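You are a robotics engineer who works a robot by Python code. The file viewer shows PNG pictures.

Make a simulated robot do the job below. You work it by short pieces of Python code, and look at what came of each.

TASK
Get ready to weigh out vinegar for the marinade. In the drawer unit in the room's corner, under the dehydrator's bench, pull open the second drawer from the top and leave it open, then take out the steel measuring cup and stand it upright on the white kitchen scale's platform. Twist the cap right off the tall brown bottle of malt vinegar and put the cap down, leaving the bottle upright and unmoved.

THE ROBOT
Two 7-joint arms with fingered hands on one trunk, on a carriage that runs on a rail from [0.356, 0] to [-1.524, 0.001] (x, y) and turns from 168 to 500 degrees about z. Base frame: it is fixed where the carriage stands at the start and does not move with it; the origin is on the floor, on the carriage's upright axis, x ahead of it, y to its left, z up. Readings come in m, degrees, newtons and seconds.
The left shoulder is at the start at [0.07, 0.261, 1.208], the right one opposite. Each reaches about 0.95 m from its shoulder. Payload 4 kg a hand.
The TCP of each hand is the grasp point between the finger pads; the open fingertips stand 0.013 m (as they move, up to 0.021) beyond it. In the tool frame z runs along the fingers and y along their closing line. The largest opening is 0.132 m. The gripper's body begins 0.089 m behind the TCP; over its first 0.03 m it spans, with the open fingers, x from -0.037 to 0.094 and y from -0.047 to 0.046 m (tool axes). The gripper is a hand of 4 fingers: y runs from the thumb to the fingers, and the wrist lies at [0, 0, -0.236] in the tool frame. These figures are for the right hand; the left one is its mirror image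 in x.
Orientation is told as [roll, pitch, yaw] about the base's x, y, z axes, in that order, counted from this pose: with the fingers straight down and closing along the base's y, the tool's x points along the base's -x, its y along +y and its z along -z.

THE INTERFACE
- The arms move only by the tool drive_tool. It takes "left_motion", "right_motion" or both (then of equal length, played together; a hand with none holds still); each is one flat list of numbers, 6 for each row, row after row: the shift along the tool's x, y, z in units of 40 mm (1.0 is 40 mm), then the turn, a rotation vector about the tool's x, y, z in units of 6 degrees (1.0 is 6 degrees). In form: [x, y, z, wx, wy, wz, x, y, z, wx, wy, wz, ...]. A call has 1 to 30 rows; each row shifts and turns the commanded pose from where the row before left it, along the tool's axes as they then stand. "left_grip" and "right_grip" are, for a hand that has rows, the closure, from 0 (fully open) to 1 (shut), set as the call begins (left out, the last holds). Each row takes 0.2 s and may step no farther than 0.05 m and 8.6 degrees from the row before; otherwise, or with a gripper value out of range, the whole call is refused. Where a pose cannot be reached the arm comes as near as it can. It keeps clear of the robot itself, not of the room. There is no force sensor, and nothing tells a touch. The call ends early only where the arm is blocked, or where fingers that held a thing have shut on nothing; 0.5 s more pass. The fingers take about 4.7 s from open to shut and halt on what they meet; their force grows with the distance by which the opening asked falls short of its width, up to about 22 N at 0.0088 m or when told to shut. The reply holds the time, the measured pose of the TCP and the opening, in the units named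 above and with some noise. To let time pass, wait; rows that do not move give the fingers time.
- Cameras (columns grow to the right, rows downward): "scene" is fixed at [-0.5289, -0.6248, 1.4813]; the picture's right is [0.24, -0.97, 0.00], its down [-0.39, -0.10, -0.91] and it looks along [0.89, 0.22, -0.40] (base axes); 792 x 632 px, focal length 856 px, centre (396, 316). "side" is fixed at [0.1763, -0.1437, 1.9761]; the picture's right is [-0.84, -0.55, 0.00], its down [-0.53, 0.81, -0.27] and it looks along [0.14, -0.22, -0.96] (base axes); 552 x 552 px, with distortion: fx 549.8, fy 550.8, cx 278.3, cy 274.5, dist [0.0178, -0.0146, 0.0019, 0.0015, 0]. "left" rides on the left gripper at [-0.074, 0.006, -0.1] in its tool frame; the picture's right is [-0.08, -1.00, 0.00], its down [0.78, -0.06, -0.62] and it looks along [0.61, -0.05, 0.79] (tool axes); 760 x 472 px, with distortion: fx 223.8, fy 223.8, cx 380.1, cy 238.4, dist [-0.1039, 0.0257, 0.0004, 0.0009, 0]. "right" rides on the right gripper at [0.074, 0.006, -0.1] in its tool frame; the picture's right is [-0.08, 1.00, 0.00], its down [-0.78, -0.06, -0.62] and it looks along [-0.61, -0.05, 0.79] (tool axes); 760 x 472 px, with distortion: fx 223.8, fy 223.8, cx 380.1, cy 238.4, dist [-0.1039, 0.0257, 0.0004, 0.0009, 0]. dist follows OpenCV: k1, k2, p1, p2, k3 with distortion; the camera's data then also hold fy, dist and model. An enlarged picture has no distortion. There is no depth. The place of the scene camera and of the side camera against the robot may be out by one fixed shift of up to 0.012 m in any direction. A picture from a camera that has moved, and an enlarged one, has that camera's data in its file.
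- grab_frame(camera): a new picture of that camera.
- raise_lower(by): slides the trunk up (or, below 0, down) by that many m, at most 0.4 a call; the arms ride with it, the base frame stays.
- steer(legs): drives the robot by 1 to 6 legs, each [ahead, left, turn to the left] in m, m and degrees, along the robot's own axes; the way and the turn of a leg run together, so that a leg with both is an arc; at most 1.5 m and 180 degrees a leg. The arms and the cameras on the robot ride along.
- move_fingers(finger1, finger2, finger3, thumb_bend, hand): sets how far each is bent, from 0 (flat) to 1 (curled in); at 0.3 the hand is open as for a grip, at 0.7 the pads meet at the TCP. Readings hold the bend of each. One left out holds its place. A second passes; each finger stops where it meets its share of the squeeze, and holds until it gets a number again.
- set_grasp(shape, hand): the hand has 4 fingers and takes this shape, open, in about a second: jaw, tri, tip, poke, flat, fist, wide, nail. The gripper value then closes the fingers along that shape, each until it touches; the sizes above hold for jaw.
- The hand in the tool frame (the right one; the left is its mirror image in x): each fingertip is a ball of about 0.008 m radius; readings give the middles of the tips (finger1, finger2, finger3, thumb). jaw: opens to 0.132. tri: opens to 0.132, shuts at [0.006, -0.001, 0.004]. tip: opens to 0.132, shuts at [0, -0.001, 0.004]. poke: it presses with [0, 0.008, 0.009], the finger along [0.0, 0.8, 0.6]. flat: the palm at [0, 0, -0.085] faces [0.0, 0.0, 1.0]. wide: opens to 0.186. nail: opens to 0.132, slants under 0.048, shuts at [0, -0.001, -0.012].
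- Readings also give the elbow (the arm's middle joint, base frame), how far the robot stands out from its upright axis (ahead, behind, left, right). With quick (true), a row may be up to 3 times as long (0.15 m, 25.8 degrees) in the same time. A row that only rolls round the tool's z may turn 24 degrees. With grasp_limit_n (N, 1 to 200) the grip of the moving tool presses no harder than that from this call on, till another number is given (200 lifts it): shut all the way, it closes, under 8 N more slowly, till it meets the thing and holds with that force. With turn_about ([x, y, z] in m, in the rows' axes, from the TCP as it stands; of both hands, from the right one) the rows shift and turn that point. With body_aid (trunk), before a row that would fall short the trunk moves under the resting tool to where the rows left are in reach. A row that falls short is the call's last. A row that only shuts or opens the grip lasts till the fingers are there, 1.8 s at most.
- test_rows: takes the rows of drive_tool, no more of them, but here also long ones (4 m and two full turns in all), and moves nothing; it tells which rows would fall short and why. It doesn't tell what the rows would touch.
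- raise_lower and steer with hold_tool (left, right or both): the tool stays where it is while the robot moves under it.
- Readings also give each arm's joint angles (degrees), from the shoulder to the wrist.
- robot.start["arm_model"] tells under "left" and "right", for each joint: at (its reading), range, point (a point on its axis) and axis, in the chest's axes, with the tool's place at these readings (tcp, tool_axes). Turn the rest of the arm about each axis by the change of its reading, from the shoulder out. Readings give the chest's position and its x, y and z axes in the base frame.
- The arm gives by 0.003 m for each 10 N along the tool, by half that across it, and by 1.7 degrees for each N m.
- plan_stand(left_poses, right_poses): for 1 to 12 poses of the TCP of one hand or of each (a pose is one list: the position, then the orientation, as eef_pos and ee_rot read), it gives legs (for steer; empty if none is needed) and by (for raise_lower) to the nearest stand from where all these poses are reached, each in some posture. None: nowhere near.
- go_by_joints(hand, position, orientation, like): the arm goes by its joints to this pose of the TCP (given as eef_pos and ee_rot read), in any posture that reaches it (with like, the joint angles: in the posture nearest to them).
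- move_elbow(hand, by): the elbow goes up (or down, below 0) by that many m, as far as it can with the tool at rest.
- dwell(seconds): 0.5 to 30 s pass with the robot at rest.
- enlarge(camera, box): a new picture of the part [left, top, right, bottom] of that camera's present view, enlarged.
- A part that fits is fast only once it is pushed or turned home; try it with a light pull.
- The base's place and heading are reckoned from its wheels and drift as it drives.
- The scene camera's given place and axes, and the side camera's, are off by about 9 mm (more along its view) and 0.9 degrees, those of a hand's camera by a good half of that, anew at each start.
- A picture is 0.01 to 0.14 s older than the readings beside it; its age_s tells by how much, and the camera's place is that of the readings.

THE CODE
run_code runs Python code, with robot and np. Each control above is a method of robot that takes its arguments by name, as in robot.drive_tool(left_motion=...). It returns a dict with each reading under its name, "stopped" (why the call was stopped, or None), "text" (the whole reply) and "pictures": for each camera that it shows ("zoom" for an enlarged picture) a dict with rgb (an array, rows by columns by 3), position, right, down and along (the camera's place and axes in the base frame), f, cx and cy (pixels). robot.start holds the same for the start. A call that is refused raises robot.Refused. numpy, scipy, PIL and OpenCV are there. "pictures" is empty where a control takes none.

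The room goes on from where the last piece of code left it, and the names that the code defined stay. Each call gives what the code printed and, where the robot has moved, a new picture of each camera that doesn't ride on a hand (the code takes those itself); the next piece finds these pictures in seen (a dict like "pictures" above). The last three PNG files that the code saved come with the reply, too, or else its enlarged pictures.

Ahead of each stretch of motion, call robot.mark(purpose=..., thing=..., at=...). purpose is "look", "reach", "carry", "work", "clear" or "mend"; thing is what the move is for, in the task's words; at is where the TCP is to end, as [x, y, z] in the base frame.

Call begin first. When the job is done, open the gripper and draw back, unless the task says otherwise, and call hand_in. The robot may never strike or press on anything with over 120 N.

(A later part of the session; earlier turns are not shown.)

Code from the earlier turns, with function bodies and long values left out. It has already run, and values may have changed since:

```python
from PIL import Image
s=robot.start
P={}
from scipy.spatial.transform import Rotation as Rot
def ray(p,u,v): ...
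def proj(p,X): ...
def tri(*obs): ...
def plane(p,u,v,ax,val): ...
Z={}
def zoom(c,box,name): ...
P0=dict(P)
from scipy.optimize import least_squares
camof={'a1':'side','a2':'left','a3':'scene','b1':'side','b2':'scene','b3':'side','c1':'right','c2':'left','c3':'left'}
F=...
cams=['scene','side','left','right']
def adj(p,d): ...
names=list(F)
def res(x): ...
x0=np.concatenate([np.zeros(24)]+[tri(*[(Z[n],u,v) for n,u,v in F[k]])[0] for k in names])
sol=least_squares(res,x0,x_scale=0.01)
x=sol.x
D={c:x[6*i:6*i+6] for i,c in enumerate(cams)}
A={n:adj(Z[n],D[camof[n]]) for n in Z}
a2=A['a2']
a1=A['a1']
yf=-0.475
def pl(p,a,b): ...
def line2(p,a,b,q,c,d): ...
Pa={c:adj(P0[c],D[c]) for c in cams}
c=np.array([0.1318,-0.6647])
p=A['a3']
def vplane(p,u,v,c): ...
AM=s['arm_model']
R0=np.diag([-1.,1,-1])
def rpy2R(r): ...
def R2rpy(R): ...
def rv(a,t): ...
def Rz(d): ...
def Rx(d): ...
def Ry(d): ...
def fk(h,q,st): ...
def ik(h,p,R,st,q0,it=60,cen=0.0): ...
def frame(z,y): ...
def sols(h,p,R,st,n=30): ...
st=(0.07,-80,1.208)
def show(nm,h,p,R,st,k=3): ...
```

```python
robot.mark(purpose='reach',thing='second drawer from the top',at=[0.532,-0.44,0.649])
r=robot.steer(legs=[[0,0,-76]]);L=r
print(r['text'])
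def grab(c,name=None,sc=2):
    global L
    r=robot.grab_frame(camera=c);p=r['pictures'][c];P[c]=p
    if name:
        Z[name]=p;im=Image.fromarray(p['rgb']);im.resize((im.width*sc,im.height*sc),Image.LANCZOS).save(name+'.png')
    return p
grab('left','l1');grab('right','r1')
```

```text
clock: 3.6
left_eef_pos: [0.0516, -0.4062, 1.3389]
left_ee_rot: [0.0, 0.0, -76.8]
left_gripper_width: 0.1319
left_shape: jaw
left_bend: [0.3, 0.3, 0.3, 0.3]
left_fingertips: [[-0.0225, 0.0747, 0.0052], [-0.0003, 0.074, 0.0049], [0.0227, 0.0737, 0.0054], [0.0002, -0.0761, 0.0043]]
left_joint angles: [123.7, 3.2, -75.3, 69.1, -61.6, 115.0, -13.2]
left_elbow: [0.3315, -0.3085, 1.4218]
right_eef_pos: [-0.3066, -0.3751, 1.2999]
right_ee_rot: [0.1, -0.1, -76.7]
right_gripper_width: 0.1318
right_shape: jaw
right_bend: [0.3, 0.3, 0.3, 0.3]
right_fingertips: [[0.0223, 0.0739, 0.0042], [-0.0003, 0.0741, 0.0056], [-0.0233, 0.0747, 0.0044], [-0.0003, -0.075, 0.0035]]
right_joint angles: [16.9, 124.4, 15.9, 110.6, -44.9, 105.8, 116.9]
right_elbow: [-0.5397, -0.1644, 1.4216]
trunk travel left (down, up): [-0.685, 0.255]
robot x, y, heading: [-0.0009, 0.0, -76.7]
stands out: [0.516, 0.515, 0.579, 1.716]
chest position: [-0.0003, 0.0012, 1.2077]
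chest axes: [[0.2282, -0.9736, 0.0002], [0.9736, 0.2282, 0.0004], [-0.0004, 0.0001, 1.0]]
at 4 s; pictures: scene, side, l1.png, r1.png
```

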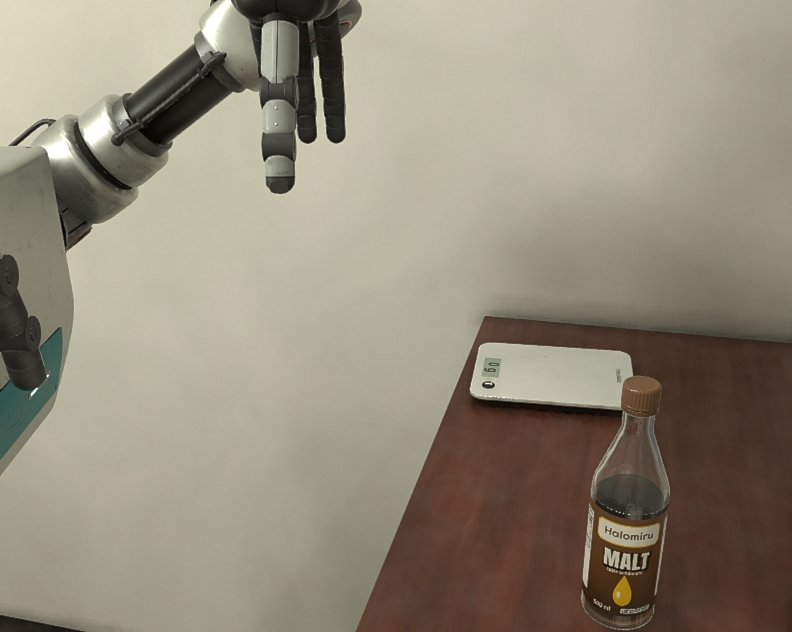

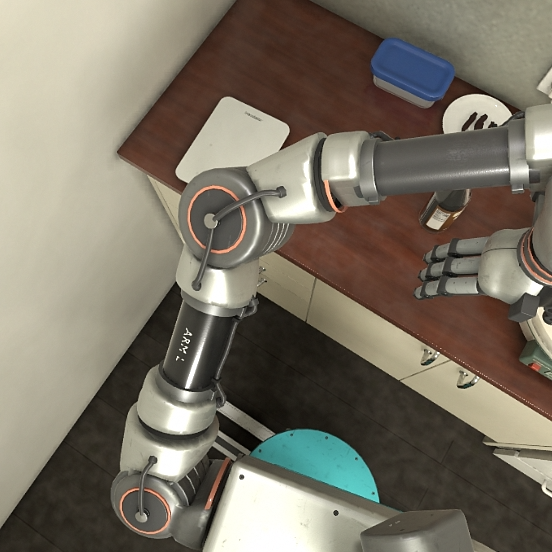

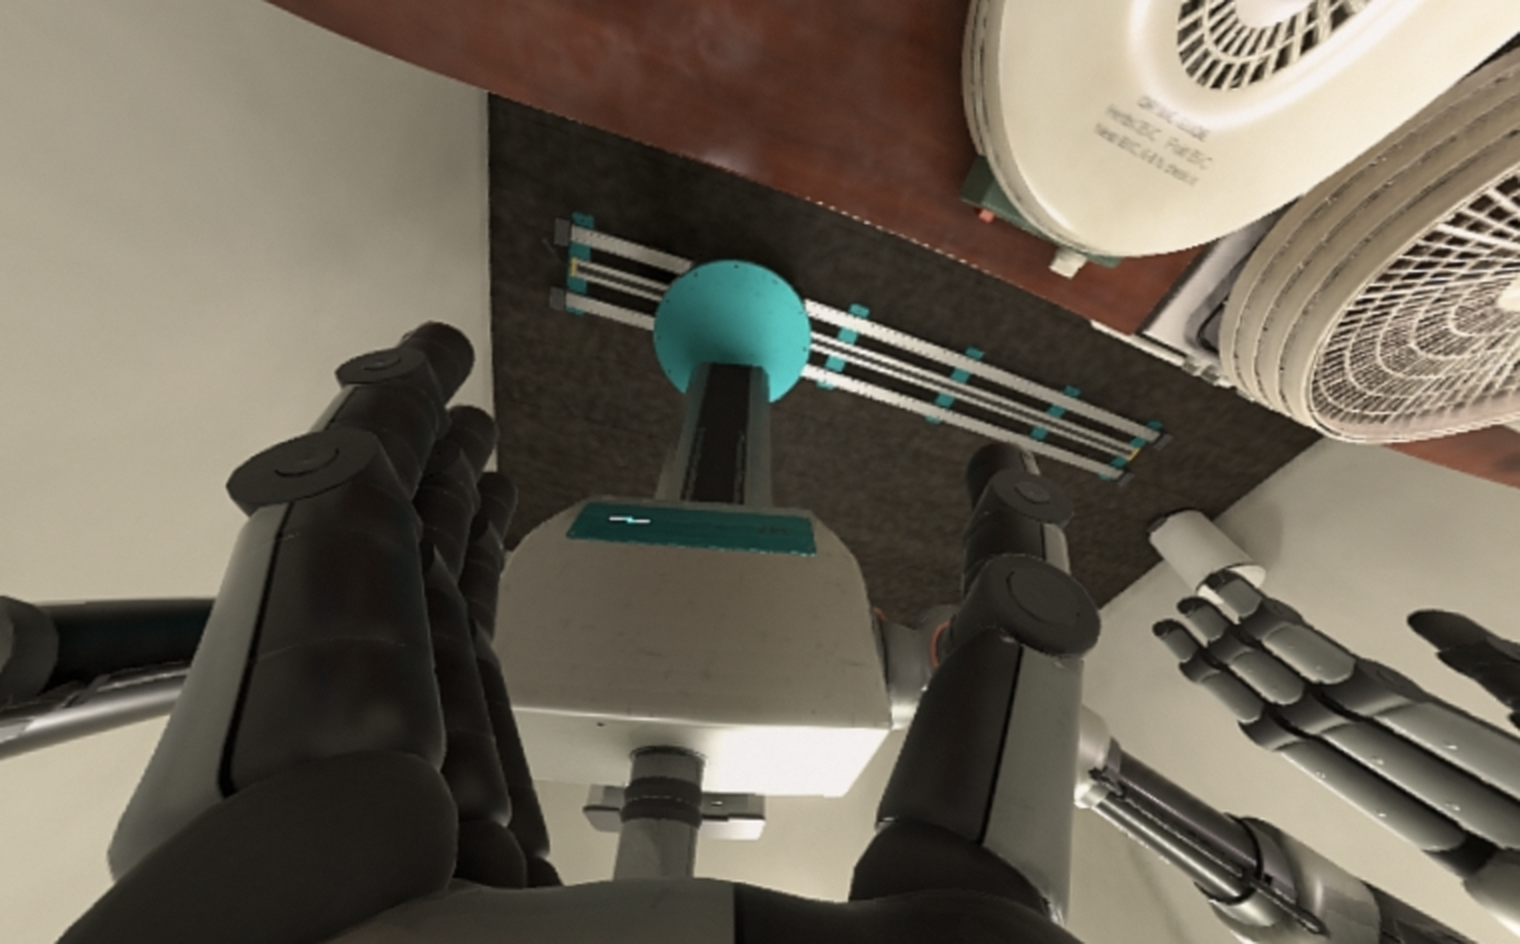

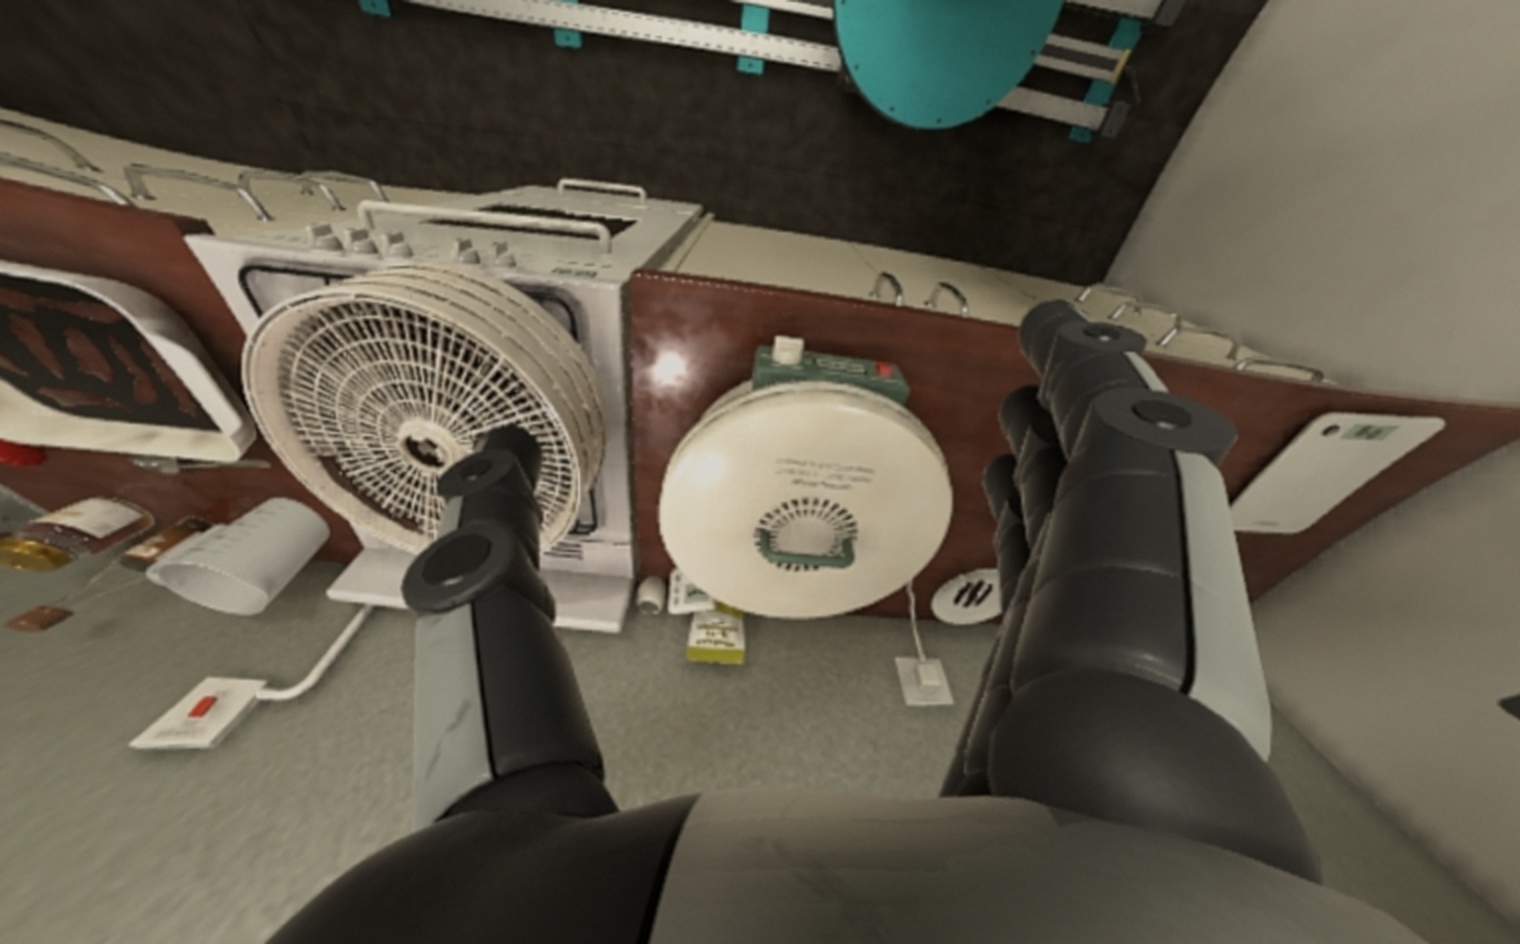

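```python
zoom('right',[0,235,125,325],'d1')
zoom('right',[55,250,115,295],'d2')
p=adj(Z['r1'],D['right'])
for X in [(0.13,-0.99,1.3),(0.13,-0.99,1.4),(0.13,-0.99,1.5),(0.79,-0.99,1.4),(0.79,-0.99,1.5),(0.79,-0.99,1.6),(0.79,-0.7,1.4),(0.79,-0.7,1.5)]:print(X,proj(p,X)*2)
```

```text
d1 (473, 760, 3) {'position': array([-0.3187, -0.3009,  1.4   ]), 'right': array([0.9887, 0.1498, 0.0027]), 'down': array([ 0.1164, -0.7788,  0.6164]), 'along': array([ 0.0945, -0.6092, -0.7874]), 'f': 1050.7, 'cx': 2004.4, 'cy': 18.7, 'age_s': 0.023}
d2 (473, 760, 3) {'position': array([-0.3187, -0.3009,  1.4   ]), 'right': array([0.9887, 0.1498, 0.0027]), 'down': array([ 0.1164, -0.7788,  0.6164]), 'along': array([ 0.0945, -0.6092, -0.7874]), 'f': 2093.4, 'cx': 3457.3, 'cy': -118.3, 'age_s': 0.023}
(0.13, -0.99, 1.3) [[1021.8296  872.2191]]
(0.13, -0.99, 1.4) [[1063.5344  988.7557]]
(0.13, -0.99, 1.5) [[1156.4764 1215.372 ]]
(0.79, -0.99, 1.4) [[1782.6712 1151.8371]]
(0.79, -0.99, 1.5) [[2574.2696 1786.0454]]
(0.79, -0.99, 1.6) [[5319.1654 4048.1861]]
(0.79, -0.7, 1.4) [[4748.4483 2138.6169]]
(0.79, -0.7, 1.5) [[15860.5288  7660.1412]]
at 4 s; pictures: d1.png, d2.png
```

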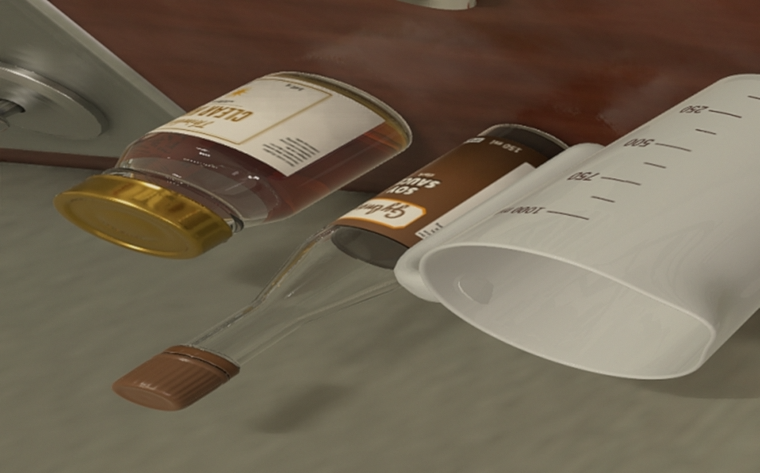

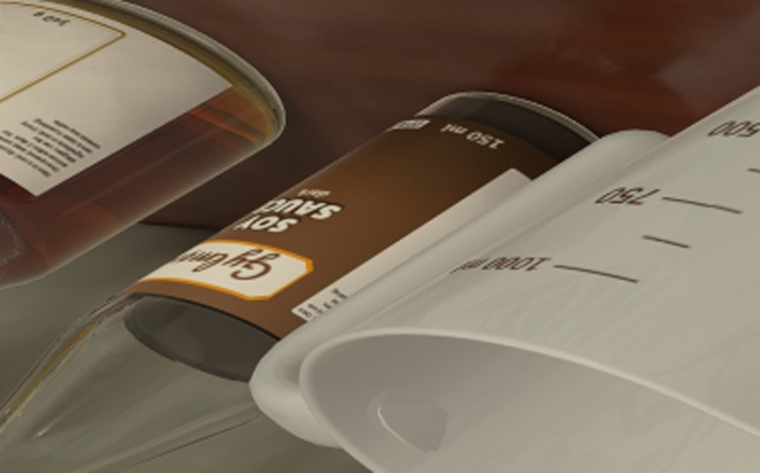

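```python
from scipy.interpolate import PchipInterpolator
from scipy.spatial.transform import RotationSpline, Slerp
def pose(h): return np.array(L[h+'_eef_pos']),rpy2R(L[h+'_ee_rot'])
def stand(): return (L['chest position'][0],L['robot x, y, heading'][2],L['chest position'][2])
def path(W,dl=0.042,da=7.5,n=None,ease=True):
    ps=np.array([w[0] for w in W],float);Rs=Rot.from_matrix(np.array([w[1] for w in W]))
    c=[max(np.linalg.norm(ps[i+1]-ps[i])/dl,np.degrees((Rs[i].inv()*Rs[i+1]).magnitude())/da,1e-3) for i in range(len(W)-1)]
    t=np.concatenate([[0],np.cumsum(c)]);fp=PchipInterpolator(t,ps);fr=Slerp(t,Rs)
    tt=np.linspace(0,t[-1],800);pp=fp(tt);rr=fr(tt)
    cc=np.maximum(np.linalg.norm(np.diff(pp,axis=0),axis=1)/dl,np.degrees((rr[:-1].inv()*rr[1:]).magnitude())/da)+1e-9
    S=np.concatenate([[0],np.cumsum(cc)])
    if n is None:n=int(np.ceil(S[-1]+(1 if ease else 0)))
    w=np.ones(n)
    if ease and n>2:w[0]=w[-1]=0.5
    ti=np.clip(np.interp(np.cumsum(w)/w.sum()*S[-1],S,tt),0,t[-1])
    return [(ps[0],Rs[0].as_matrix())]+list(zip(fp(ti),fr(ti).as_matrix()))
def rows(Q):
    o=[]
    for (p,R),(p2,R2) in zip(Q[:-1],Q[1:]):
        o+=list(R.T@(p2-p)/0.04)+list(np.degrees(Rot.from_matrix(R.T@R2).as_rotvec())/6)
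    return [float(round(v,5)) for v in o]
def sim(h,Q,q=None,every=3,st=None):
    q=np.array(L[h+'_joint angles']) if q is None else q;st=st or stand()
    for i,(p,R) in enumerate(Q):
        q,e=ik(h,p,R,st,q,cen=4)
        if i%every==0 or i==len(Q)-1 or e>1e-3:
            pts=fk(h,q,st)[2];print(i,p.round(3),q.round(0),'el',pts[3].round(2),'wr',pts[5].round(2),'' if e<1e-3 else f'ERR {e:.3f}')
    return q
def rep(h):
    print('t',L['clock'],'stopped',L['stopped'],h,L[h+'_eef_pos'],L[h+'_ee_rot'],'w',L[h+'_gripper_width'],'\n q',L[h+'_joint angles'],'elbow',L[h+'_elbow'],'chest',L['chest position'],'\n bend',L[h+'_bend'],'tips',L[h+'_fingertips'])
def go(h,Q,grip=None,**kw):
    global L
    rr=rows(Q)
    for i in range(0,len(rr),180):
        a={h+'_motion':rr[i:i+180]}
        if grip is not None and i==0:a[h+'_grip']=grip
        L=robot.drive_tool(**a,**kw)
        if L['stopped']:break
    rep(h);p,R=pose(h);print(' err',(p-Q[-1][0]).round(4),round(np.degrees(Rot.from_matrix(R.T@Q[-1][1]).magnitude()),2))
def test(h,Q):
    r=robot.test_rows(**{h+'_motion':rows(Q)});print(r['text'])
tl=np.radians(18)
for sg in (1,-1):
    Rd=frame([0,-np.cos(tl),-np.sin(tl)],[0,0,sg])
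    p0,Rl=pose('left');sl=Slerp([0,1],Rot.from_matrix([Rl,Rd]))
    H=np.array([0.532,-0.438,0.649]);pre=H-0.09*Rd[:,2]
    Q=path([(p0,Rl),([0.33,-0.355,1.03],sl(0.5).as_matrix()),([0.48,-0.325,0.78],sl(0.87).as_matrix()),(pre,Rd)])
    print(sg,len(Q));q=sim('left',Q);test('left',Q)
    Q2=path([(pre,Rd),(H,Rd)])+path([(H,Rd),(H+[0,0.36,0],Rd)]);sim('left',Q2,q)
    test('left',Q+[(H,Rd),(H+[0,0.18,0],Rd),(H+[0,0.36,0],Rd)])
```

```text
1 22
0 [ 0.052 -0.406  1.339] [125.   3. -77.  69. -60. 114. -14.] el [ 0.33 -0.3   1.43] wr [ 0.05 -0.41  1.58] 
3 [ 0.127 -0.393  1.268] [124.  16. -83.  92. -65. 107. -21.] el [ 0.41 -0.28  1.42] wr [ 0.1  -0.36  1.5 ] 
6 [ 0.212 -0.377  1.178] [123.  29. -90. 116. -78. 100. -29.] el [ 0.48 -0.25  1.39] wr [ 0.16 -0.31  1.4 ] 
9 [ 0.291 -0.363  1.082] [119.  40. -99. 136. -99.  95. -34.] el [ 0.54 -0.22  1.35] wr [ 0.22 -0.25  1.28] 
11 [ 0.34  -0.353  1.016] [ 138.   31. -137.  144. -116.   69.  -25.] el [ 0.49 -0.2   1.44] wr [ 0.26 -0.23  1.2 ] ERR 0.014
12 [ 0.363 -0.348  0.982] [ 125.   47. -131.  144. -128.   81.  -39.] el [ 0.57 -0.18  1.35] wr [ 0.3  -0.23  1.16] ERR 0.046
13 [ 0.385 -0.342  0.947] [ 118.   56. -134.  144. -142.   81.  -48.] el [ 0.61 -0.14  1.29] wr [ 0.34 -0.23  1.11] ERR 0.052
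14 [ 0.407 -0.337  0.912] [ -19.    1.   29.  144. -153.   75. -172.] el [0.27 0.09 0.85] wr [ 0.37 -0.17  1.03] ERR 0.033
15 [ 0.427 -0.332  0.876] [ -29.   10.   26.  143. -153.   62. -168.] el [0.31 0.16 0.87] wr [ 0.37 -0.14  1.01] 
18 [ 0.487 -0.326  0.767] [ -40.   39.   12.  114. -144.   10. -170.] el [0.47 0.2  0.97] wr [ 0.46 -0.11  0.86] 
21 [ 0.532 -0.352  0.677] [ -22.   52.  -14.   85. -151.  -19. -162.] el [0.54 0.12 0.98] wr [ 0.53 -0.13  0.75] 
left hand would fall short: row 11, 12, 13, 14, 15, 16, 17, 18, 19, 20, 21 (row 11: joint 4 at its end (1 is at the shoulder); short by 0.032 m and 5.0 degrees; another posture of the arm reaches the last pose; with body_aid the robot looks for a place from which the rows are in reach)
left fingertips at the last pose, as now bent (base frame): [[0.51, -0.38, 0.745], [0.533, -0.38, 0.745], [0.556, -0.38, 0.745], [0.533, -0.332, 0.603]]
0 [ 0.532 -0.352  0.677] [ -22.   53.  -15.   85. -150.  -19. -163.] el [0.54 0.12 0.98] wr [ 0.53 -0.13  0.75] 
3 [ 0.532 -0.424  0.654] [  -5.   49.  -27.   75. -152.  -18. -161.] el [0.54 0.05 0.95] wr [ 0.53 -0.2   0.73] 
6 [ 0.532 -0.418  0.649] [  -4.   50.  -29.   74. -148.  -20. -164.] el [0.54 0.05 0.95] wr [ 0.53 -0.19  0.72] 
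9 [ 0.532 -0.298  0.649] [ -24.   55.  -22.   80. -140.  -31. -170.] el [0.54 0.12 0.99] wr [ 0.53 -0.07  0.72] 
12 [ 0.532 -0.178  0.649] [ -41.   57.  -17.   80. -139.  -44. -172.] el [0.54 0.18 1.03] wr [0.53 0.05 0.72] 
15 [ 0.532 -0.078  0.649] [ -51.   57.  -18.   75. -138.  -58. -172.] el [0.54 0.2  1.05] wr [0.53 0.15 0.72] 
left hand would fall short: row 11, 12, 13, 14, 15, 16, 17, 18, 19, 20, 21, 22, 23, 24 (row 11: joint 4 at its end (1 is at the shoulder); short by 0.032 m and 5.0 degrees; another posture of the arm reaches the last pose; with body_aid the robot looks for a place from which the rows are in reach)
left fingertips at the last pose, as now bent (base frame): [[0.51, -0.105, 0.718], [0.533, -0.105, 0.718], [0.556, -0.105, 0.718], [0.533, -0.058, 0.575]]
-1 22
0 [ 0.052 -0.406  1.339] [125.   3. -77.  69. -60. 114. -14.] el [ 0.33 -0.3   1.43] wr [ 0.05 -0.41  1.58] 
3 [ 0.127 -0.393  1.268] [121.  23. -81.  96. -63.  99.  -3.] el [ 0.45 -0.27  1.4 ] wr [ 0.15 -0.36  1.5 ] 
6 [ 0.212 -0.377  1.178] [115.  45. -83. 120. -74.  85.   6.] el [ 0.56 -0.2   1.33] wr [ 0.25 -0.3   1.4 ] 
9 [ 0.291 -0.363  1.082] [102.  68. -85. 136. -92.  71.   9.] el [ 0.63 -0.09  1.25] wr [ 0.34 -0.25  1.28] 
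12 [ 0.363 -0.348  0.982] [  83.   90.  -90.  141. -114.   45.    9.] el [0.64 0.05 1.2 ] wr [ 0.41 -0.19  1.15] 
15 [ 0.427 -0.332  0.876] [  77.   95. -110.  137. -164.   22.   48.] el [0.63 0.08 1.2 ] wr [ 0.47 -0.14  1.01] 
16 [ 0.447 -0.328  0.84 ] [ 112.  102. -147.  130. -164.   15.   42.] el [0.62 0.12 1.16] wr [ 0.49 -0.13  0.98] ERR 0.012
17 [ 0.467 -0.325  0.803] [ 110.  104. -147.  125. -164.    7.   43.] el [0.61 0.14 1.16] wr [ 0.52 -0.11  0.95] ERR 0.039
18 [ 0.487 -0.326  0.767] [ 109.  105. -147.  120. -164.    2.   45.] el [0.61 0.14 1.16] wr [ 0.54 -0.1   0.94] ERR 0.069
19 [ 0.506 -0.333  0.73 ] [ 108.  105. -147.  116. -164.   -1.   48.] el [0.61 0.14 1.16] wr [ 0.56 -0.1   0.93] ERR 0.103
20 [ 0.523 -0.346  0.695] [ 107.  103. -147.  113. -164.   -3.   53.] el [0.61 0.13 1.16] wr [ 0.58 -0.1   0.92] ERR 0.139
21 [ 0.532 -0.352  0.677] [ 107.  102. -147.  111. -164.   -4.   55.] el [0.62 0.12 1.17] wr [ 0.59 -0.11  0.92] ERR 0.157
left hand would fall short: row 16, 17, 18, 19, 20, 21 (row 16: joint 3, 5 at its end (1 is at the shoulder); short by 0.016 m and 2.0 degrees; another posture of the arm reaches the last pose; with body_aid the robot looks for a place from which the rows are in reach)
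left fingertips at the last pose, as now bent (base frame): [[0.556, -0.334, 0.605], [0.533, -0.334, 0.605], [0.51, -0.334, 0.605], [0.533, -0.38, 0.748]]
0 [ 0.532 -0.352  0.677] [ 107.  102. -147.  111. -164.   -4.   55.] el [0.62 0.12 1.17] wr [ 0.59 -0.11  0.92] ERR 0.157
1 [ 0.532 -0.367  0.672] [ 107.   98. -147.  110. -164.   -3.   58.] el [0.63 0.1  1.17] wr [ 0.59 -0.12  0.93] ERR 0.165
3 [ 0.532 -0.424  0.654] [  22.   58.  -80.   69. -103.  -39.   -5.] el [ 0.58 -0.02  1.  ] wr [ 0.53 -0.2   0.73] 
6 [ 0.532 -0.418  0.649] [  21.   58.  -80.   68. -104.  -40.   -4.] el [ 0.58 -0.02  1.  ] wr [ 0.53 -0.19  0.72] 
9 [ 0.532 -0.298  0.649] [   9.   66.  -80.   76. -103.  -52.   -7.] el [0.6  0.04 1.03] wr [ 0.53 -0.07  0.72] 
12 [ 0.532 -0.178  0.649] [  -3.   69.  -82.   76. -104.  -66.   -6.] el [0.6  0.07 1.05] wr [0.53 0.05 0.72] 
15 [ 0.532 -0.078  0.649] [ -13.   69.  -84.   71. -105.  -78.   -4.] el [0.59 0.1  1.05] wr [0.53 0.15 0.72] 
left hand would fall short: row 16, 17, 18, 19, 20, 21, 22, 23, 24 (row 16: joint 3, 5 at its end (1 is at the shoulder); short by 0.016 m and 2.0 degrees; another posture of the arm reaches the last pose; with body_aid the robot looks for a place from which the rows are in reach)
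left fingertips at the last pose, as now bent (base frame): [[0.556, -0.06, 0.577], [0.533, -0.06, 0.577], [0.51, -0.06, 0.577], [0.533, -0.105, 0.72]]
at 4 s; pictures: scene, side
```

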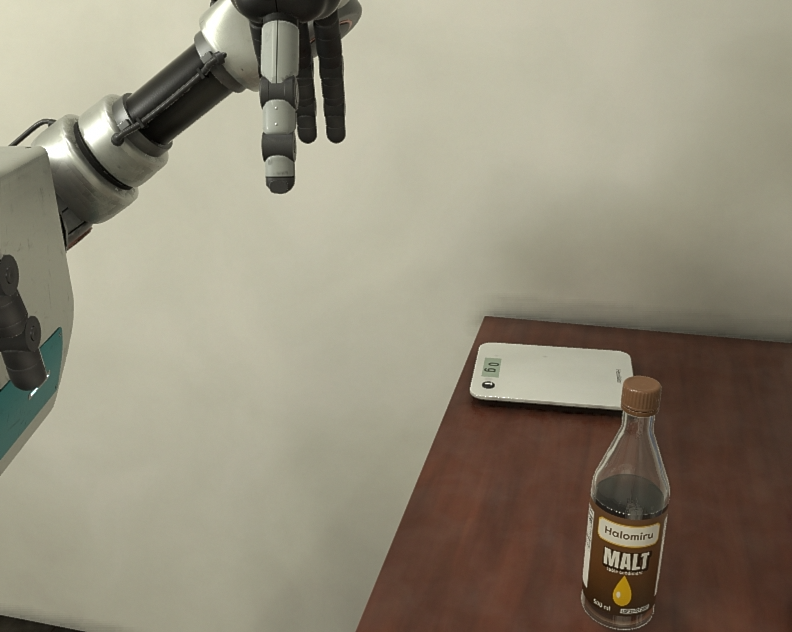

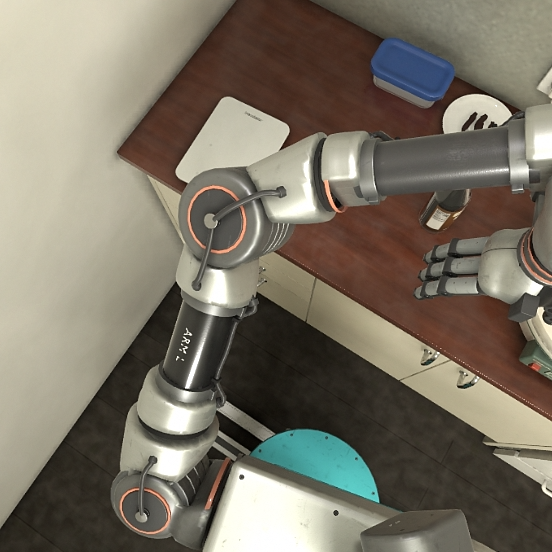

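```python
def spheres(h,q,st,op=0.08):
    p,R,pts,_=fk(h,q,st);S=[];m=1 if h=='right' else -1
    for t in np.linspace(0.4,1,4):S.append((pts[1]+(pts[3]-pts[1])*t,0.075,'upper'))
    for t in np.linspace(0.2,1,5):S.append((pts[3]+(pts[5]-pts[3])*t,0.06,'fore'))
    for l,r_,n in [((0,0,-0.17),0.05,'hand'),((0,0,-0.11),0.05,'hand'),((m*0.074,0,-0.11),0.028,'cam')]+[((x,op,0.005),0.012,'tip') for x in(-0.023,0.023)]+[((0,-op,0.005),0.012,'tip')]:
        S.append((p+R@np.array(l),r_,n))
    return S
def boxd(c,lo,hi): return np.linalg.norm(np.maximum(0,np.maximum(np.array(lo)-c,c-np.array(hi))))
OB={'bench':([-2,-1,0.86],[0.8,-0.437,0.897]),'unit':([-2,-1,0],[0.8,-0.432,0.86]),'scale':([0.47,-0.68,0.89],[0.665,-0.45,0.92]),'wall':([0.79,-2,0],[1,2,3]),'bottle':([0.098,-0.70,0.9],[0.166,-0.63,1.14]),'dehyd':([-0.42,-0.82,0.9],[-0.03,-0.46,1.1])}
def clear(h,qs,st=None,op=0.08):
    st=st or stand();o={}
    for i,q in enumerate(qs):
        for c,r_,n in spheres(h,q,st,op):
            for k,b in OB.items():
                d=boxd(c,*b)-r_
                if k not in o or d<o[k][0]:o[k]=(round(float(d),3),n,i)
    return o
q0=np.array(L['left_joint angles'])
for sg in (1,-1):
  Rd=frame([0,-np.cos(tl),-np.sin(tl)],[0,0,sg])
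  for back in (0.10,0.16):
    pre=H-back*Rd[:,2]
    o=sols('left',pre,Rd,stand(),40);o.sort(key=lambda a:abs(a[1]-q0).sum())
    for m,q in o[:3]:
        qs=[q0+(q-q0)*t for t in np.linspace(0,1,21)]
        print(sg,back,round(m),q.round(0),clear('left',qs))
    q=o[0][1];print(np.array([fk('left',q0+(q-q0)*t,stand())[0] for t in np.linspace(0,1,9)]).round(2).tolist())
```

```text
1 0.1 41 [-25.  19.  11.  83. -50.  27.  63.] {'bench': (-0.05, 'hand', 16), 'unit': (-0.045, 'hand', 16), 'scale': (-0.016, 'fore', 15), 'wall': (0.198, 'fore', 20), 'bottle': (-0.012, 'tip', 11), 'dehyd': (0.114, 'tip', 8)}
1 0.1 39 [-27.  23.   6.  85. -39.  23.  56.] {'bench': (-0.05, 'hand', 15), 'unit': (-0.048, 'hand', 16), 'scale': (-0.016, 'fore', 14), 'wall': (0.198, 'fore', 20), 'bottle': (-0.012, 'tip', 11), 'dehyd': (0.117, 'tip', 8)}
1 0.1 39 [-27.  25.   2.  86. -29.  19.  49.] {'bench': (-0.05, 'hand', 15), 'unit': (-0.049, 'hand', 16), 'scale': (-0.019, 'fore', 14), 'wall': (0.198, 'fore', 20), 'bottle': (-0.012, 'tip', 11), 'dehyd': (0.121, 'tip', 8)}
[[0.05, -0.41, 1.34], [0.02, -0.43, 1.3], [0.01, -0.46, 1.27], [0.03, -0.51, 1.24], [0.09, -0.56, 1.19], [0.18, -0.6, 1.08], [0.3, -0.59, 0.94], [0.42, -0.5, 0.8], [0.53, -0.34, 0.68]]
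1 0.16 32 [-34.  18.  16.  89. -50.  30.  64.] {'bench': (-0.042, 'hand', 15), 'unit': (-0.043, 'hand', 16), 'scale': (-0.011, 'fore', 14), 'wall': (0.198, 'fore', 20), 'bottle': (-0.012, 'tip', 11), 'dehyd': (0.114, 'tip', 8)}
1 0.16 30 [-36.  24.   9.  92. -33.  24.  53.] {'bench': (-0.048, 'hand', 15), 'unit': (-0.032, 'hand', 16), 'scale': (-0.006, 'fore', 14), 'wall': (0.198, 'fore', 20), 'bottle': (-0.012, 'tip', 11), 'dehyd': (0.119, 'tip', 8)}
1 0.16 29 [-37.  26.   5.  93. -24.  21.  45.] {'bench': (-0.049, 'hand', 15), 'unit': (-0.028, 'hand', 16), 'scale': (-0.003, 'fore', 14), 'wall': (0.198, 'fore', 20), 'bottle': (-0.011, 'tip', 11), 'dehyd': (0.124, 'tip', 8)}
[[0.05, -0.41, 1.34], [0.02, -0.42, 1.29], [0.01, -0.45, 1.27], [0.03, -0.49, 1.24], [0.09, -0.54, 1.18], [0.19, -0.57, 1.07], [0.3, -0.55, 0.94], [0.42, -0.45, 0.8], [0.53, -0.29, 0.7]]
-1 0.1 39 [  34.   67. -108.   80.  -90.  -55.  -10.] {'bench': (-0.052, 'fore', 14), 'unit': (-0.05, 'hand', 14), 'scale': (-0.026, 'fore', 14), 'wall': (0.102, 'upper', 20), 'bottle': (-0.002, 'tip', 7), 'dehyd': (0.113, 'tip', 6)}
-1 0.1 39 [  34.   67. -108.   80.  -90.  -55.  -10.] {'bench': (-0.051, 'fore', 14), 'unit': (-0.05, 'hand', 14), 'scale': (-0.026, 'fore', 14), 'wall': (0.102, 'upper', 20), 'bottle': (-0.002, 'tip', 7), 'dehyd': (0.113, 'tip', 6)}
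-1 0.1 28 [  41.   66. -119.   80.  -86.  -58.  -10.] {'bench': (-0.05, 'hand', 13), 'unit': (-0.05, 'hand', 14), 'scale': (-0.026, 'fore', 14), 'wall': (0.101, 'upper', 20), 'bottle': (-0.001, 'tip', 7), 'dehyd': (0.111, 'tip', 6)}
[[0.05, -0.41, 1.34], [0.06, -0.51, 1.26], [0.09, -0.6, 1.18], [0.15, -0.67, 1.07], [0.23, -0.69, 0.96], [0.32, -0.67, 0.85], [0.4, -0.59, 0.75], [0.48, -0.48, 0.7], [0.53, -0.34, 0.68]]
-1 0.16 58 [ 14.  74. -88.  86. -97. -54. -11.] {'bench': (-0.05, 'hand', 13), 'unit': (-0.05, 'hand', 13), 'scale': (-0.018, 'fore', 13), 'wall': (0.098, 'upper', 20), 'bottle': (-0.01, 'tip', 7), 'dehyd': (0.114, 'tip', 6)}
-1 0.16 37 [  31.   73. -110.   86.  -92.  -60.  -12.] {'bench': (-0.05, 'hand', 13), 'unit': (-0.05, 'hand', 14), 'scale': (-0.017, 'fore', 13), 'wall': (0.093, 'upper', 20), 'bottle': (-0.008, 'tip', 7), 'dehyd': (0.113, 'tip', 6)}
-1 0.16 29 [  37.   72. -118.   86.  -89.  -62.  -12.] {'bench': (-0.05, 'hand', 13), 'unit': (-0.05, 'hand', 14), 'scale': (-0.015, 'fore', 13), 'wall': (0.092, 'upper', 20), 'bottle': (-0.007, 'tip', 7), 'dehyd': (0.113, 'tip', 6)}
[[0.05, -0.41, 1.34], [0.06, -0.51, 1.26], [0.09, -0.6, 1.17], [0.16, -0.66, 1.06], [0.24, -0.67, 0.94], [0.33, -0.63, 0.82], [0.42, -0.54, 0.74], [0.48, -0.42, 0.69], [0.53, -0.29, 0.7]]
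at 4 s; pictures: none, as the robot has not moved
```

```python
def test(h,Q,full=False):
    r=robot.test_rows(**{h+'_motion':rows(Q)});t=r['text'];print(t if full else t.split('\n')[0]);return r
tl=np.radians(22)
for sg in (1,-1):
    Rd=frame([0,-np.cos(tl),-np.sin(tl)],[0,0,sg])
    p0,Rl=pose('left');yw=-180 if sg>0 else 0
    def ori(a,b): return Rx(-68*b)@rpy2R([0,0,-76.8+(yw+76.8)*a])
    assert np.allclose(ori(1,1),Rd,atol=1e-6)
    pre=H-0.10*Rd[:,2]
    Q=path([(p0,Rl),([0.22,-0.35,1.0],ori(0.4,0.0)),([0.36,-0.32,0.74],ori(0.8,0.2)),(pre,Rd)])
    print(sg,len(Q));q=sim('left',Q);r=test('left',Q)
    Q2=path([(pre,Rd),(H,Rd)])+path([(H,Rd),(H+[0,0.36,0],Rd)]);sim('left',Q2,q)
    test('left',Q+[(H,Rd),(H+[0,0.18,0],Rd),(H+[0,0.36,0],Rd)])
print(r.keys())
```

```text
1 27
0 [ 0.052 -0.406  1.339] [125.   3. -77.  69. -60. 114. -14.] el [ 0.33 -0.3   1.43] wr [ 0.05 -0.41  1.58] 
3 [ 0.095 -0.389  1.249] [119.  14. -82.  90. -61. 104. -20.] el [ 0.4  -0.3   1.39] wr [ 0.09 -0.39  1.49] 
6 [ 0.148 -0.371  1.141] [111.  25. -87. 107. -68.  95. -30.] el [ 0.47 -0.3   1.34] wr [ 0.15 -0.37  1.38] 
9 [ 0.203 -0.355  1.034] [102.  35. -94. 118. -80.  88. -44.] el [ 0.52 -0.27  1.27] wr [ 0.2  -0.35  1.27] 
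12 [ 0.255 -0.34   0.925] [  93.   44. -101.  125.  -97.   81.  -60.] el [ 0.57 -0.24  1.22] wr [ 0.25 -0.33  1.16] 
15 [ 0.304 -0.327  0.815] [  82.   52. -108.  126. -118.   71.  -77.] el [ 0.59 -0.19  1.16] wr [ 0.3  -0.29  1.05] 
18 [ 0.37  -0.32   0.734] [  72.   62. -111.  122. -136.   56.  -97.] el [ 0.62 -0.12  1.13] wr [ 0.37 -0.25  0.96] 
21 [ 0.433 -0.324  0.706] [   4.   70.  -46.  121. -164.   43. -114.] el [0.61 0.04 1.06] wr [ 0.42 -0.18  0.89] 
24 [ 0.498 -0.336  0.689] [ -29.   54.   -6.  105. -164.    9. -146.] el [0.54 0.14 1.  ] wr [ 0.49 -0.14  0.81] 
26 [ 0.532 -0.345  0.686] [ -27.   53.   -7.   93. -162.  -10. -151.] el [0.54 0.13 0.99] wr [ 0.53 -0.13  0.77] 
left hand would fall short: row 21 (row 21: joint 5 at its end (1 is at the shoulder); short by 0.009 m and 3.0 degrees; another posture of the arm reaches the last pose; with body_aid the robot looks for a place from which the rows are in reach)
0 [ 0.532 -0.345  0.686] [ -26.   53.   -8.   92. -160.  -10. -153.] el [0.54 0.13 0.99] wr [ 0.53 -0.13  0.77] 
3 [ 0.532 -0.423  0.655] [  -6.   50.  -24.   80. -158.  -10. -154.] el [0.54 0.05 0.96] wr [ 0.53 -0.2   0.74] 
6 [ 0.532 -0.418  0.649] [  -5.   51.  -27.   78. -153.  -13. -159.] el [0.54 0.05 0.96] wr [ 0.53 -0.2   0.74] 
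9 [ 0.532 -0.298  0.649] [ -27.   54.  -16.   84. -146.  -23. -166.] el [0.54 0.13 0.99] wr [ 0.53 -0.08  0.74] 
12 [ 0.532 -0.178  0.649] [ -45.   57.  -12.   84. -141.  -37. -171.] el [0.54 0.19 1.04] wr [0.53 0.04 0.74] 
15 [ 0.532 -0.078  0.649] [ -55.   58.  -14.   79. -139.  -52. -172.] el [0.54 0.21 1.06] wr [0.53 0.14 0.74] 
left hand would fall short: row 21 (row 21: joint 5 at its end (1 is at the shoulder); short by 0.009 m and 3.0 degrees; another posture of the arm reaches the last pose; with body_aid the robot looks for a place from which the rows are in reach)
-1 26
0 [ 0.052 -0.406  1.339] [125.   3. -77.  69. -60. 114. -14.] el [ 0.33 -0.3   1.43] wr [ 0.05 -0.41  1.58] 
3 [ 0.096 -0.389  1.246] [121.  15. -84.  90. -60. 102.  -1.] el [ 0.41 -0.3   1.4 ] wr [ 0.1  -0.39  1.48] 
6 [ 0.151 -0.37   1.136] [115.  26. -92. 108. -66.  91.  11.] el [ 0.47 -0.29  1.35] wr [ 0.15 -0.37  1.37] 
9 [ 0.207 -0.354  1.026] [ 107.   35. -100.  119.  -78.   83.   20.] el [ 0.53 -0.27  1.29] wr [ 0.21 -0.35  1.26] 
12 [ 0.259 -0.339  0.914] [  96.   45. -107.  125.  -97.   75.   31.] el [ 0.57 -0.23  1.23] wr [ 0.26 -0.32  1.15] 
15 [ 0.311 -0.325  0.801] [  81.   54. -110.  125. -119.   67.   39.] el [ 0.6  -0.17  1.16] wr [ 0.31 -0.29  1.03] 
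18 [ 0.383 -0.32   0.727] [  65.   67. -105.  122. -142.   52.   48.] el [ 0.63 -0.08  1.12] wr [ 0.39 -0.23  0.95] 
21 [ 0.45  -0.327  0.7  ] [  -9.   70.  -33.  116. -164.   29.   43.] el [0.61 0.07 1.06] wr [ 0.46 -0.17  0.87] 
24 [ 0.52  -0.342  0.687] [ -27.   55.   -8.   96. -159.   -5.   26.] el [0.55 0.13 1.  ] wr [ 0.52 -0.13  0.79] 
25 [ 0.532 -0.345  0.686] [ -26.   54.  -10.   91. -155.  -12.   22.] el [0.54 0.13 0.99] wr [ 0.53 -0.13  0.78] 
every row is in reach
0 [ 0.532 -0.345  0.686] [ -25.   55.  -12.   90. -149.  -13.   18.] el [0.55 0.13 1.  ] wr [ 0.53 -0.13  0.78] 
3 [ 0.532 -0.423  0.655] [  -3.   53.  -32.   77. -142.  -14.   13.] el [0.55 0.04 0.97] wr [ 0.53 -0.2   0.74] 
6 [ 0.532 -0.418  0.649] [   0.   54.  -39.   74. -132.  -19.    7.] el [0.56 0.04 0.97] wr [ 0.53 -0.2   0.74] 
9 [ 0.532 -0.298  0.649] [ -16.   62.  -40.   80. -121.  -34.   -2.] el [0.58 0.1  1.02] wr [ 0.53 -0.08  0.74] 
12 [ 0.532 -0.178  0.649] [ -27.   68.  -47.   80. -115.  -51.   -4.] el [0.59 0.12 1.06] wr [0.53 0.04 0.74] 
15 [ 0.532 -0.078  0.649] [ -33.   69.  -55.   76. -114.  -66.   -3.] el [0.58 0.14 1.07] wr [0.53 0.14 0.74] 
every row is in reach
dict_keys(['stopped', 'text', 'every row is in reach', 'left fingertips at the last pose, as now bent (base frame)', 'pictures'])
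at 4 s; pictures: scene, side
```

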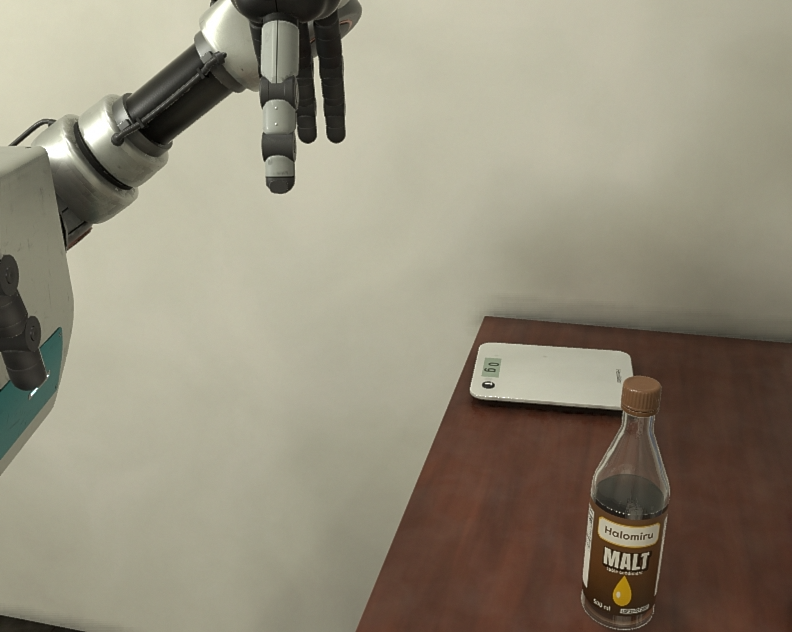

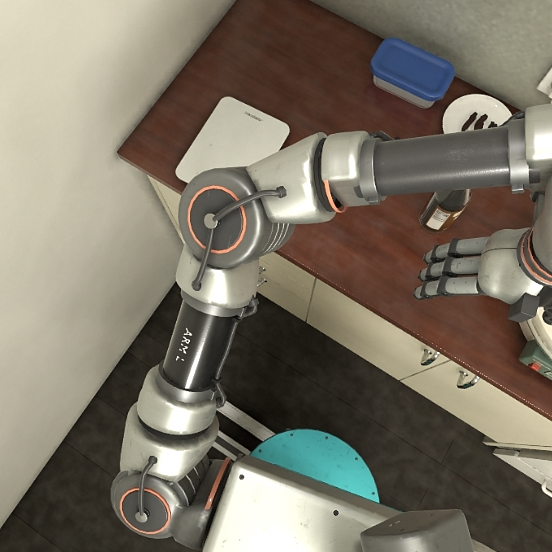

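```python
def simq(h,Q,q=None,st=None):
    q=np.array(L[h+'_joint angles']) if q is None else q;st=st or stand();qs=[];E=0
    for p,R in Q:
        q,e=ik(h,p,R,st,q,cen=4);qs.append(q);E=max(E,e)
    return np.array(qs),E
V={}
for sg in (1,-1):
  for xm,ry in ((0.42,0),(0.42,15),(0.47,0),(0.47,15)):
    Rd=frame([0,-np.cos(tl),-np.sin(tl)],[0,0,sg])
    p0,Rl=pose('left');yw=-180 if sg>0 else 0
    pre=H-0.10*Rd[:,2]
    Q=path([(p0,Rl),([0.27,-0.335,1.0],ori(0.45,0.0)),([xm,-0.325,0.73],Ry(ry)@ori(0.9,0.25)),(pre,Rd)])
    qs,E=simq('left',Q);V[sg,xm,ry]=Q
    print(sg,xm,ry,len(Q),round(E,4),'min',qs.min(0).round(0),'end',qs[-1].round(0),'maxstep',abs(np.diff(qs,axis=0)).max().round(0),{k:v for k,v in clear('left',qs,op=0.05).items() if v[0]<0.12})
    test('left',Q+[(H,Rd),(H+[0,0.18,0],Rd),(H+[0,0.36,0],Rd)])
```

```text
1 0.42 0 27 0.0002 min [ -27.    3. -107.   69. -164.  -10. -151.] end [ -27.   53.   -7.   93. -162.  -10. -151.] maxstep 63.0 {'bench': (0.042, 'tip', 14), 'unit': (0.038, 'tip', 15), 'scale': (0.117, 'tip', 15), 'wall': (0.08, 'upper', 20)}
left hand would fall short: row 22 (row 22: joint 5 at its end (1 is at the shoulder); short by 0.015 m and 6.0 degrees; another posture of the arm reaches the last pose; with body_aid the robot looks for a place from which the rows are in reach)
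1 0.42 15 27 0.0001 min [ -27.    3. -104.   69. -164.  -10. -151.] end [ -27.   53.   -7.   93. -162.  -10. -151.] maxstep 40.0 {'bench': (0.042, 'tip', 13), 'unit': (0.038, 'tip', 14), 'scale': (0.115, 'hand', 17), 'wall': (0.078, 'upper', 20)}
every row is in reach
1 0.47 0 28 0.0002 min [ -27.    3. -105.   69. -164.  -10. -151.] end [ -27.   53.   -7.   93. -162.  -10. -151.] maxstep 59.0 {'bench': (0.042, 'tip', 14), 'unit': (0.037, 'tip', 15), 'scale': (0.101, 'tip', 15), 'wall': (0.077, 'upper', 21)}
left hand would fall short: row 23 (row 23: joint 5 at its end (1 is at the shoulder); short by 0.01 m and 6.0 degrees; another posture of the arm reaches the last pose; with body_aid the robot looks for a place from which the rows are in reach)
1 0.47 15 28 0.0002 min [ -27.    3. -102.   69. -164.  -10. -162.] end [ -27.   53.   -7.   93. -162.  -10. -151.] maxstep 33.0 {'bench': (0.042, 'tip', 14), 'unit': (0.038, 'tip', 15), 'scale': (0.102, 'hand', 17), 'wall': (0.076, 'upper', 18)}
every row is in reach
-1 0.42 0 27 0.0002 min [ -27.    3. -106.   69. -164.  -11.  -14.] end [ -26.   54.  -10.   92. -155.  -11.   23.] maxstep 54.0 {'bench': (0.052, 'tip', 14), 'unit': (0.046, 'tip', 16), 'scale': (0.094, 'cam', 16), 'wall': (0.08, 'upper', 20)}
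left hand would fall short: row 22 (row 22: joint 5 at its end (1 is at the shoulder); short by 0.015 m and 6.0 degrees; another posture of the arm reaches the last pose; with body_aid the robot looks for a place from which the rows are in reach)
-1 0.42 15 27 0.0001 min [ -26.    3. -104.   69. -164.  -11.  -14.] end [ -26.   54.   -9.   92. -156.  -11.   23.] maxstep 36.0 {'bench': (0.051, 'tip', 14), 'unit': (0.046, 'tip', 15), 'scale': (0.086, 'cam', 15), 'wall': (0.078, 'upper', 19)}
every row is in reach
-1 0.47 0 27 0.0001 min [ -27.    3. -105.   69. -164.  -11.  -14.] end [ -26.   54.   -9.   92. -156.  -11.   23.] maxstep 40.0 {'bench': (0.052, 'tip', 14), 'unit': (0.046, 'tip', 16), 'scale': (0.086, 'cam', 15), 'wall': (0.077, 'upper', 20)}
left hand would fall short: row 22 (row 22: joint 5 at its end (1 is at the shoulder); short by 0.004 m and 2.0 degrees; another posture of the arm reaches the last pose; with body_aid the robot looks for a place from which the rows are in reach)
-1 0.47 15 27 0.0001 min [ -25.    3. -104.   69. -153.  -13.  -14.] end [ -25.   55.  -12.   90. -149.  -13.   17.] maxstep 36.0 {'bench': (0.052, 'tip', 14), 'unit': (0.046, 'tip', 15), 'scale': (0.08, 'cam', 15), 'wall': (0.076, 'upper', 17)}
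every row is in reach
at 4 s; pictures: scene, side
```

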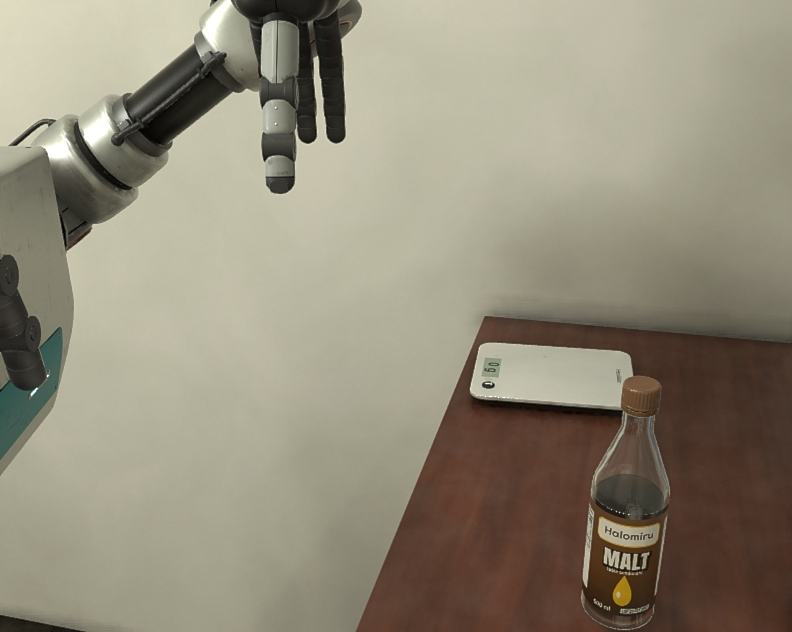

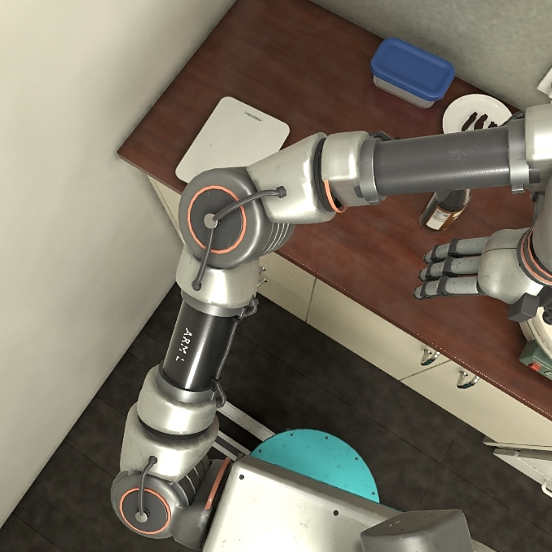

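```python
robot.mark(purpose='reach',thing='second drawer from the top',at=[0.532,-0.44,0.649])
go('left',V[-1,0.47,15],grip=0.68)
grab('left','l2');zoom('left',[300,40,480,300],'e1')
```

```text
t 10.1 stopped None left [0.5321, -0.3449, 0.6869] [-67.8, -0.2, 0.2] w 0.0432 
 q [-27.2, 52.2, -6.2, 93.6, -165.0, -8.9, 31.0] elbow [0.5401, 0.136, 0.9875] chest [0.0004, -0.0007, 1.2085] 
 bend [0.57, 0.57, 0.57, 0.57] tips [[-0.0234, 0.0288, 0.0048], [-0.0004, 0.0293, 0.0054], [0.0225, 0.0291, 0.0042], [0.0002, -0.0309, 0.003]]
 err [0.0001 0.0004 0.0004] 0.35
e1 (473, 760, 3) {'position': array([ 0.6055, -0.2489,  0.7167]), 'right': array([ 0.0794, -0.3765,  0.923 ]), 'down': array([-0.7869,  0.5448,  0.2899]), 'along': array([-0.612 , -0.7493, -0.253 ]), 'f': 377.0, 'cx': 361.8, 'cy': 365.9, 'age_s': 0.041}
at 10 s; pictures: scene, side, l2.png, e1.png
```

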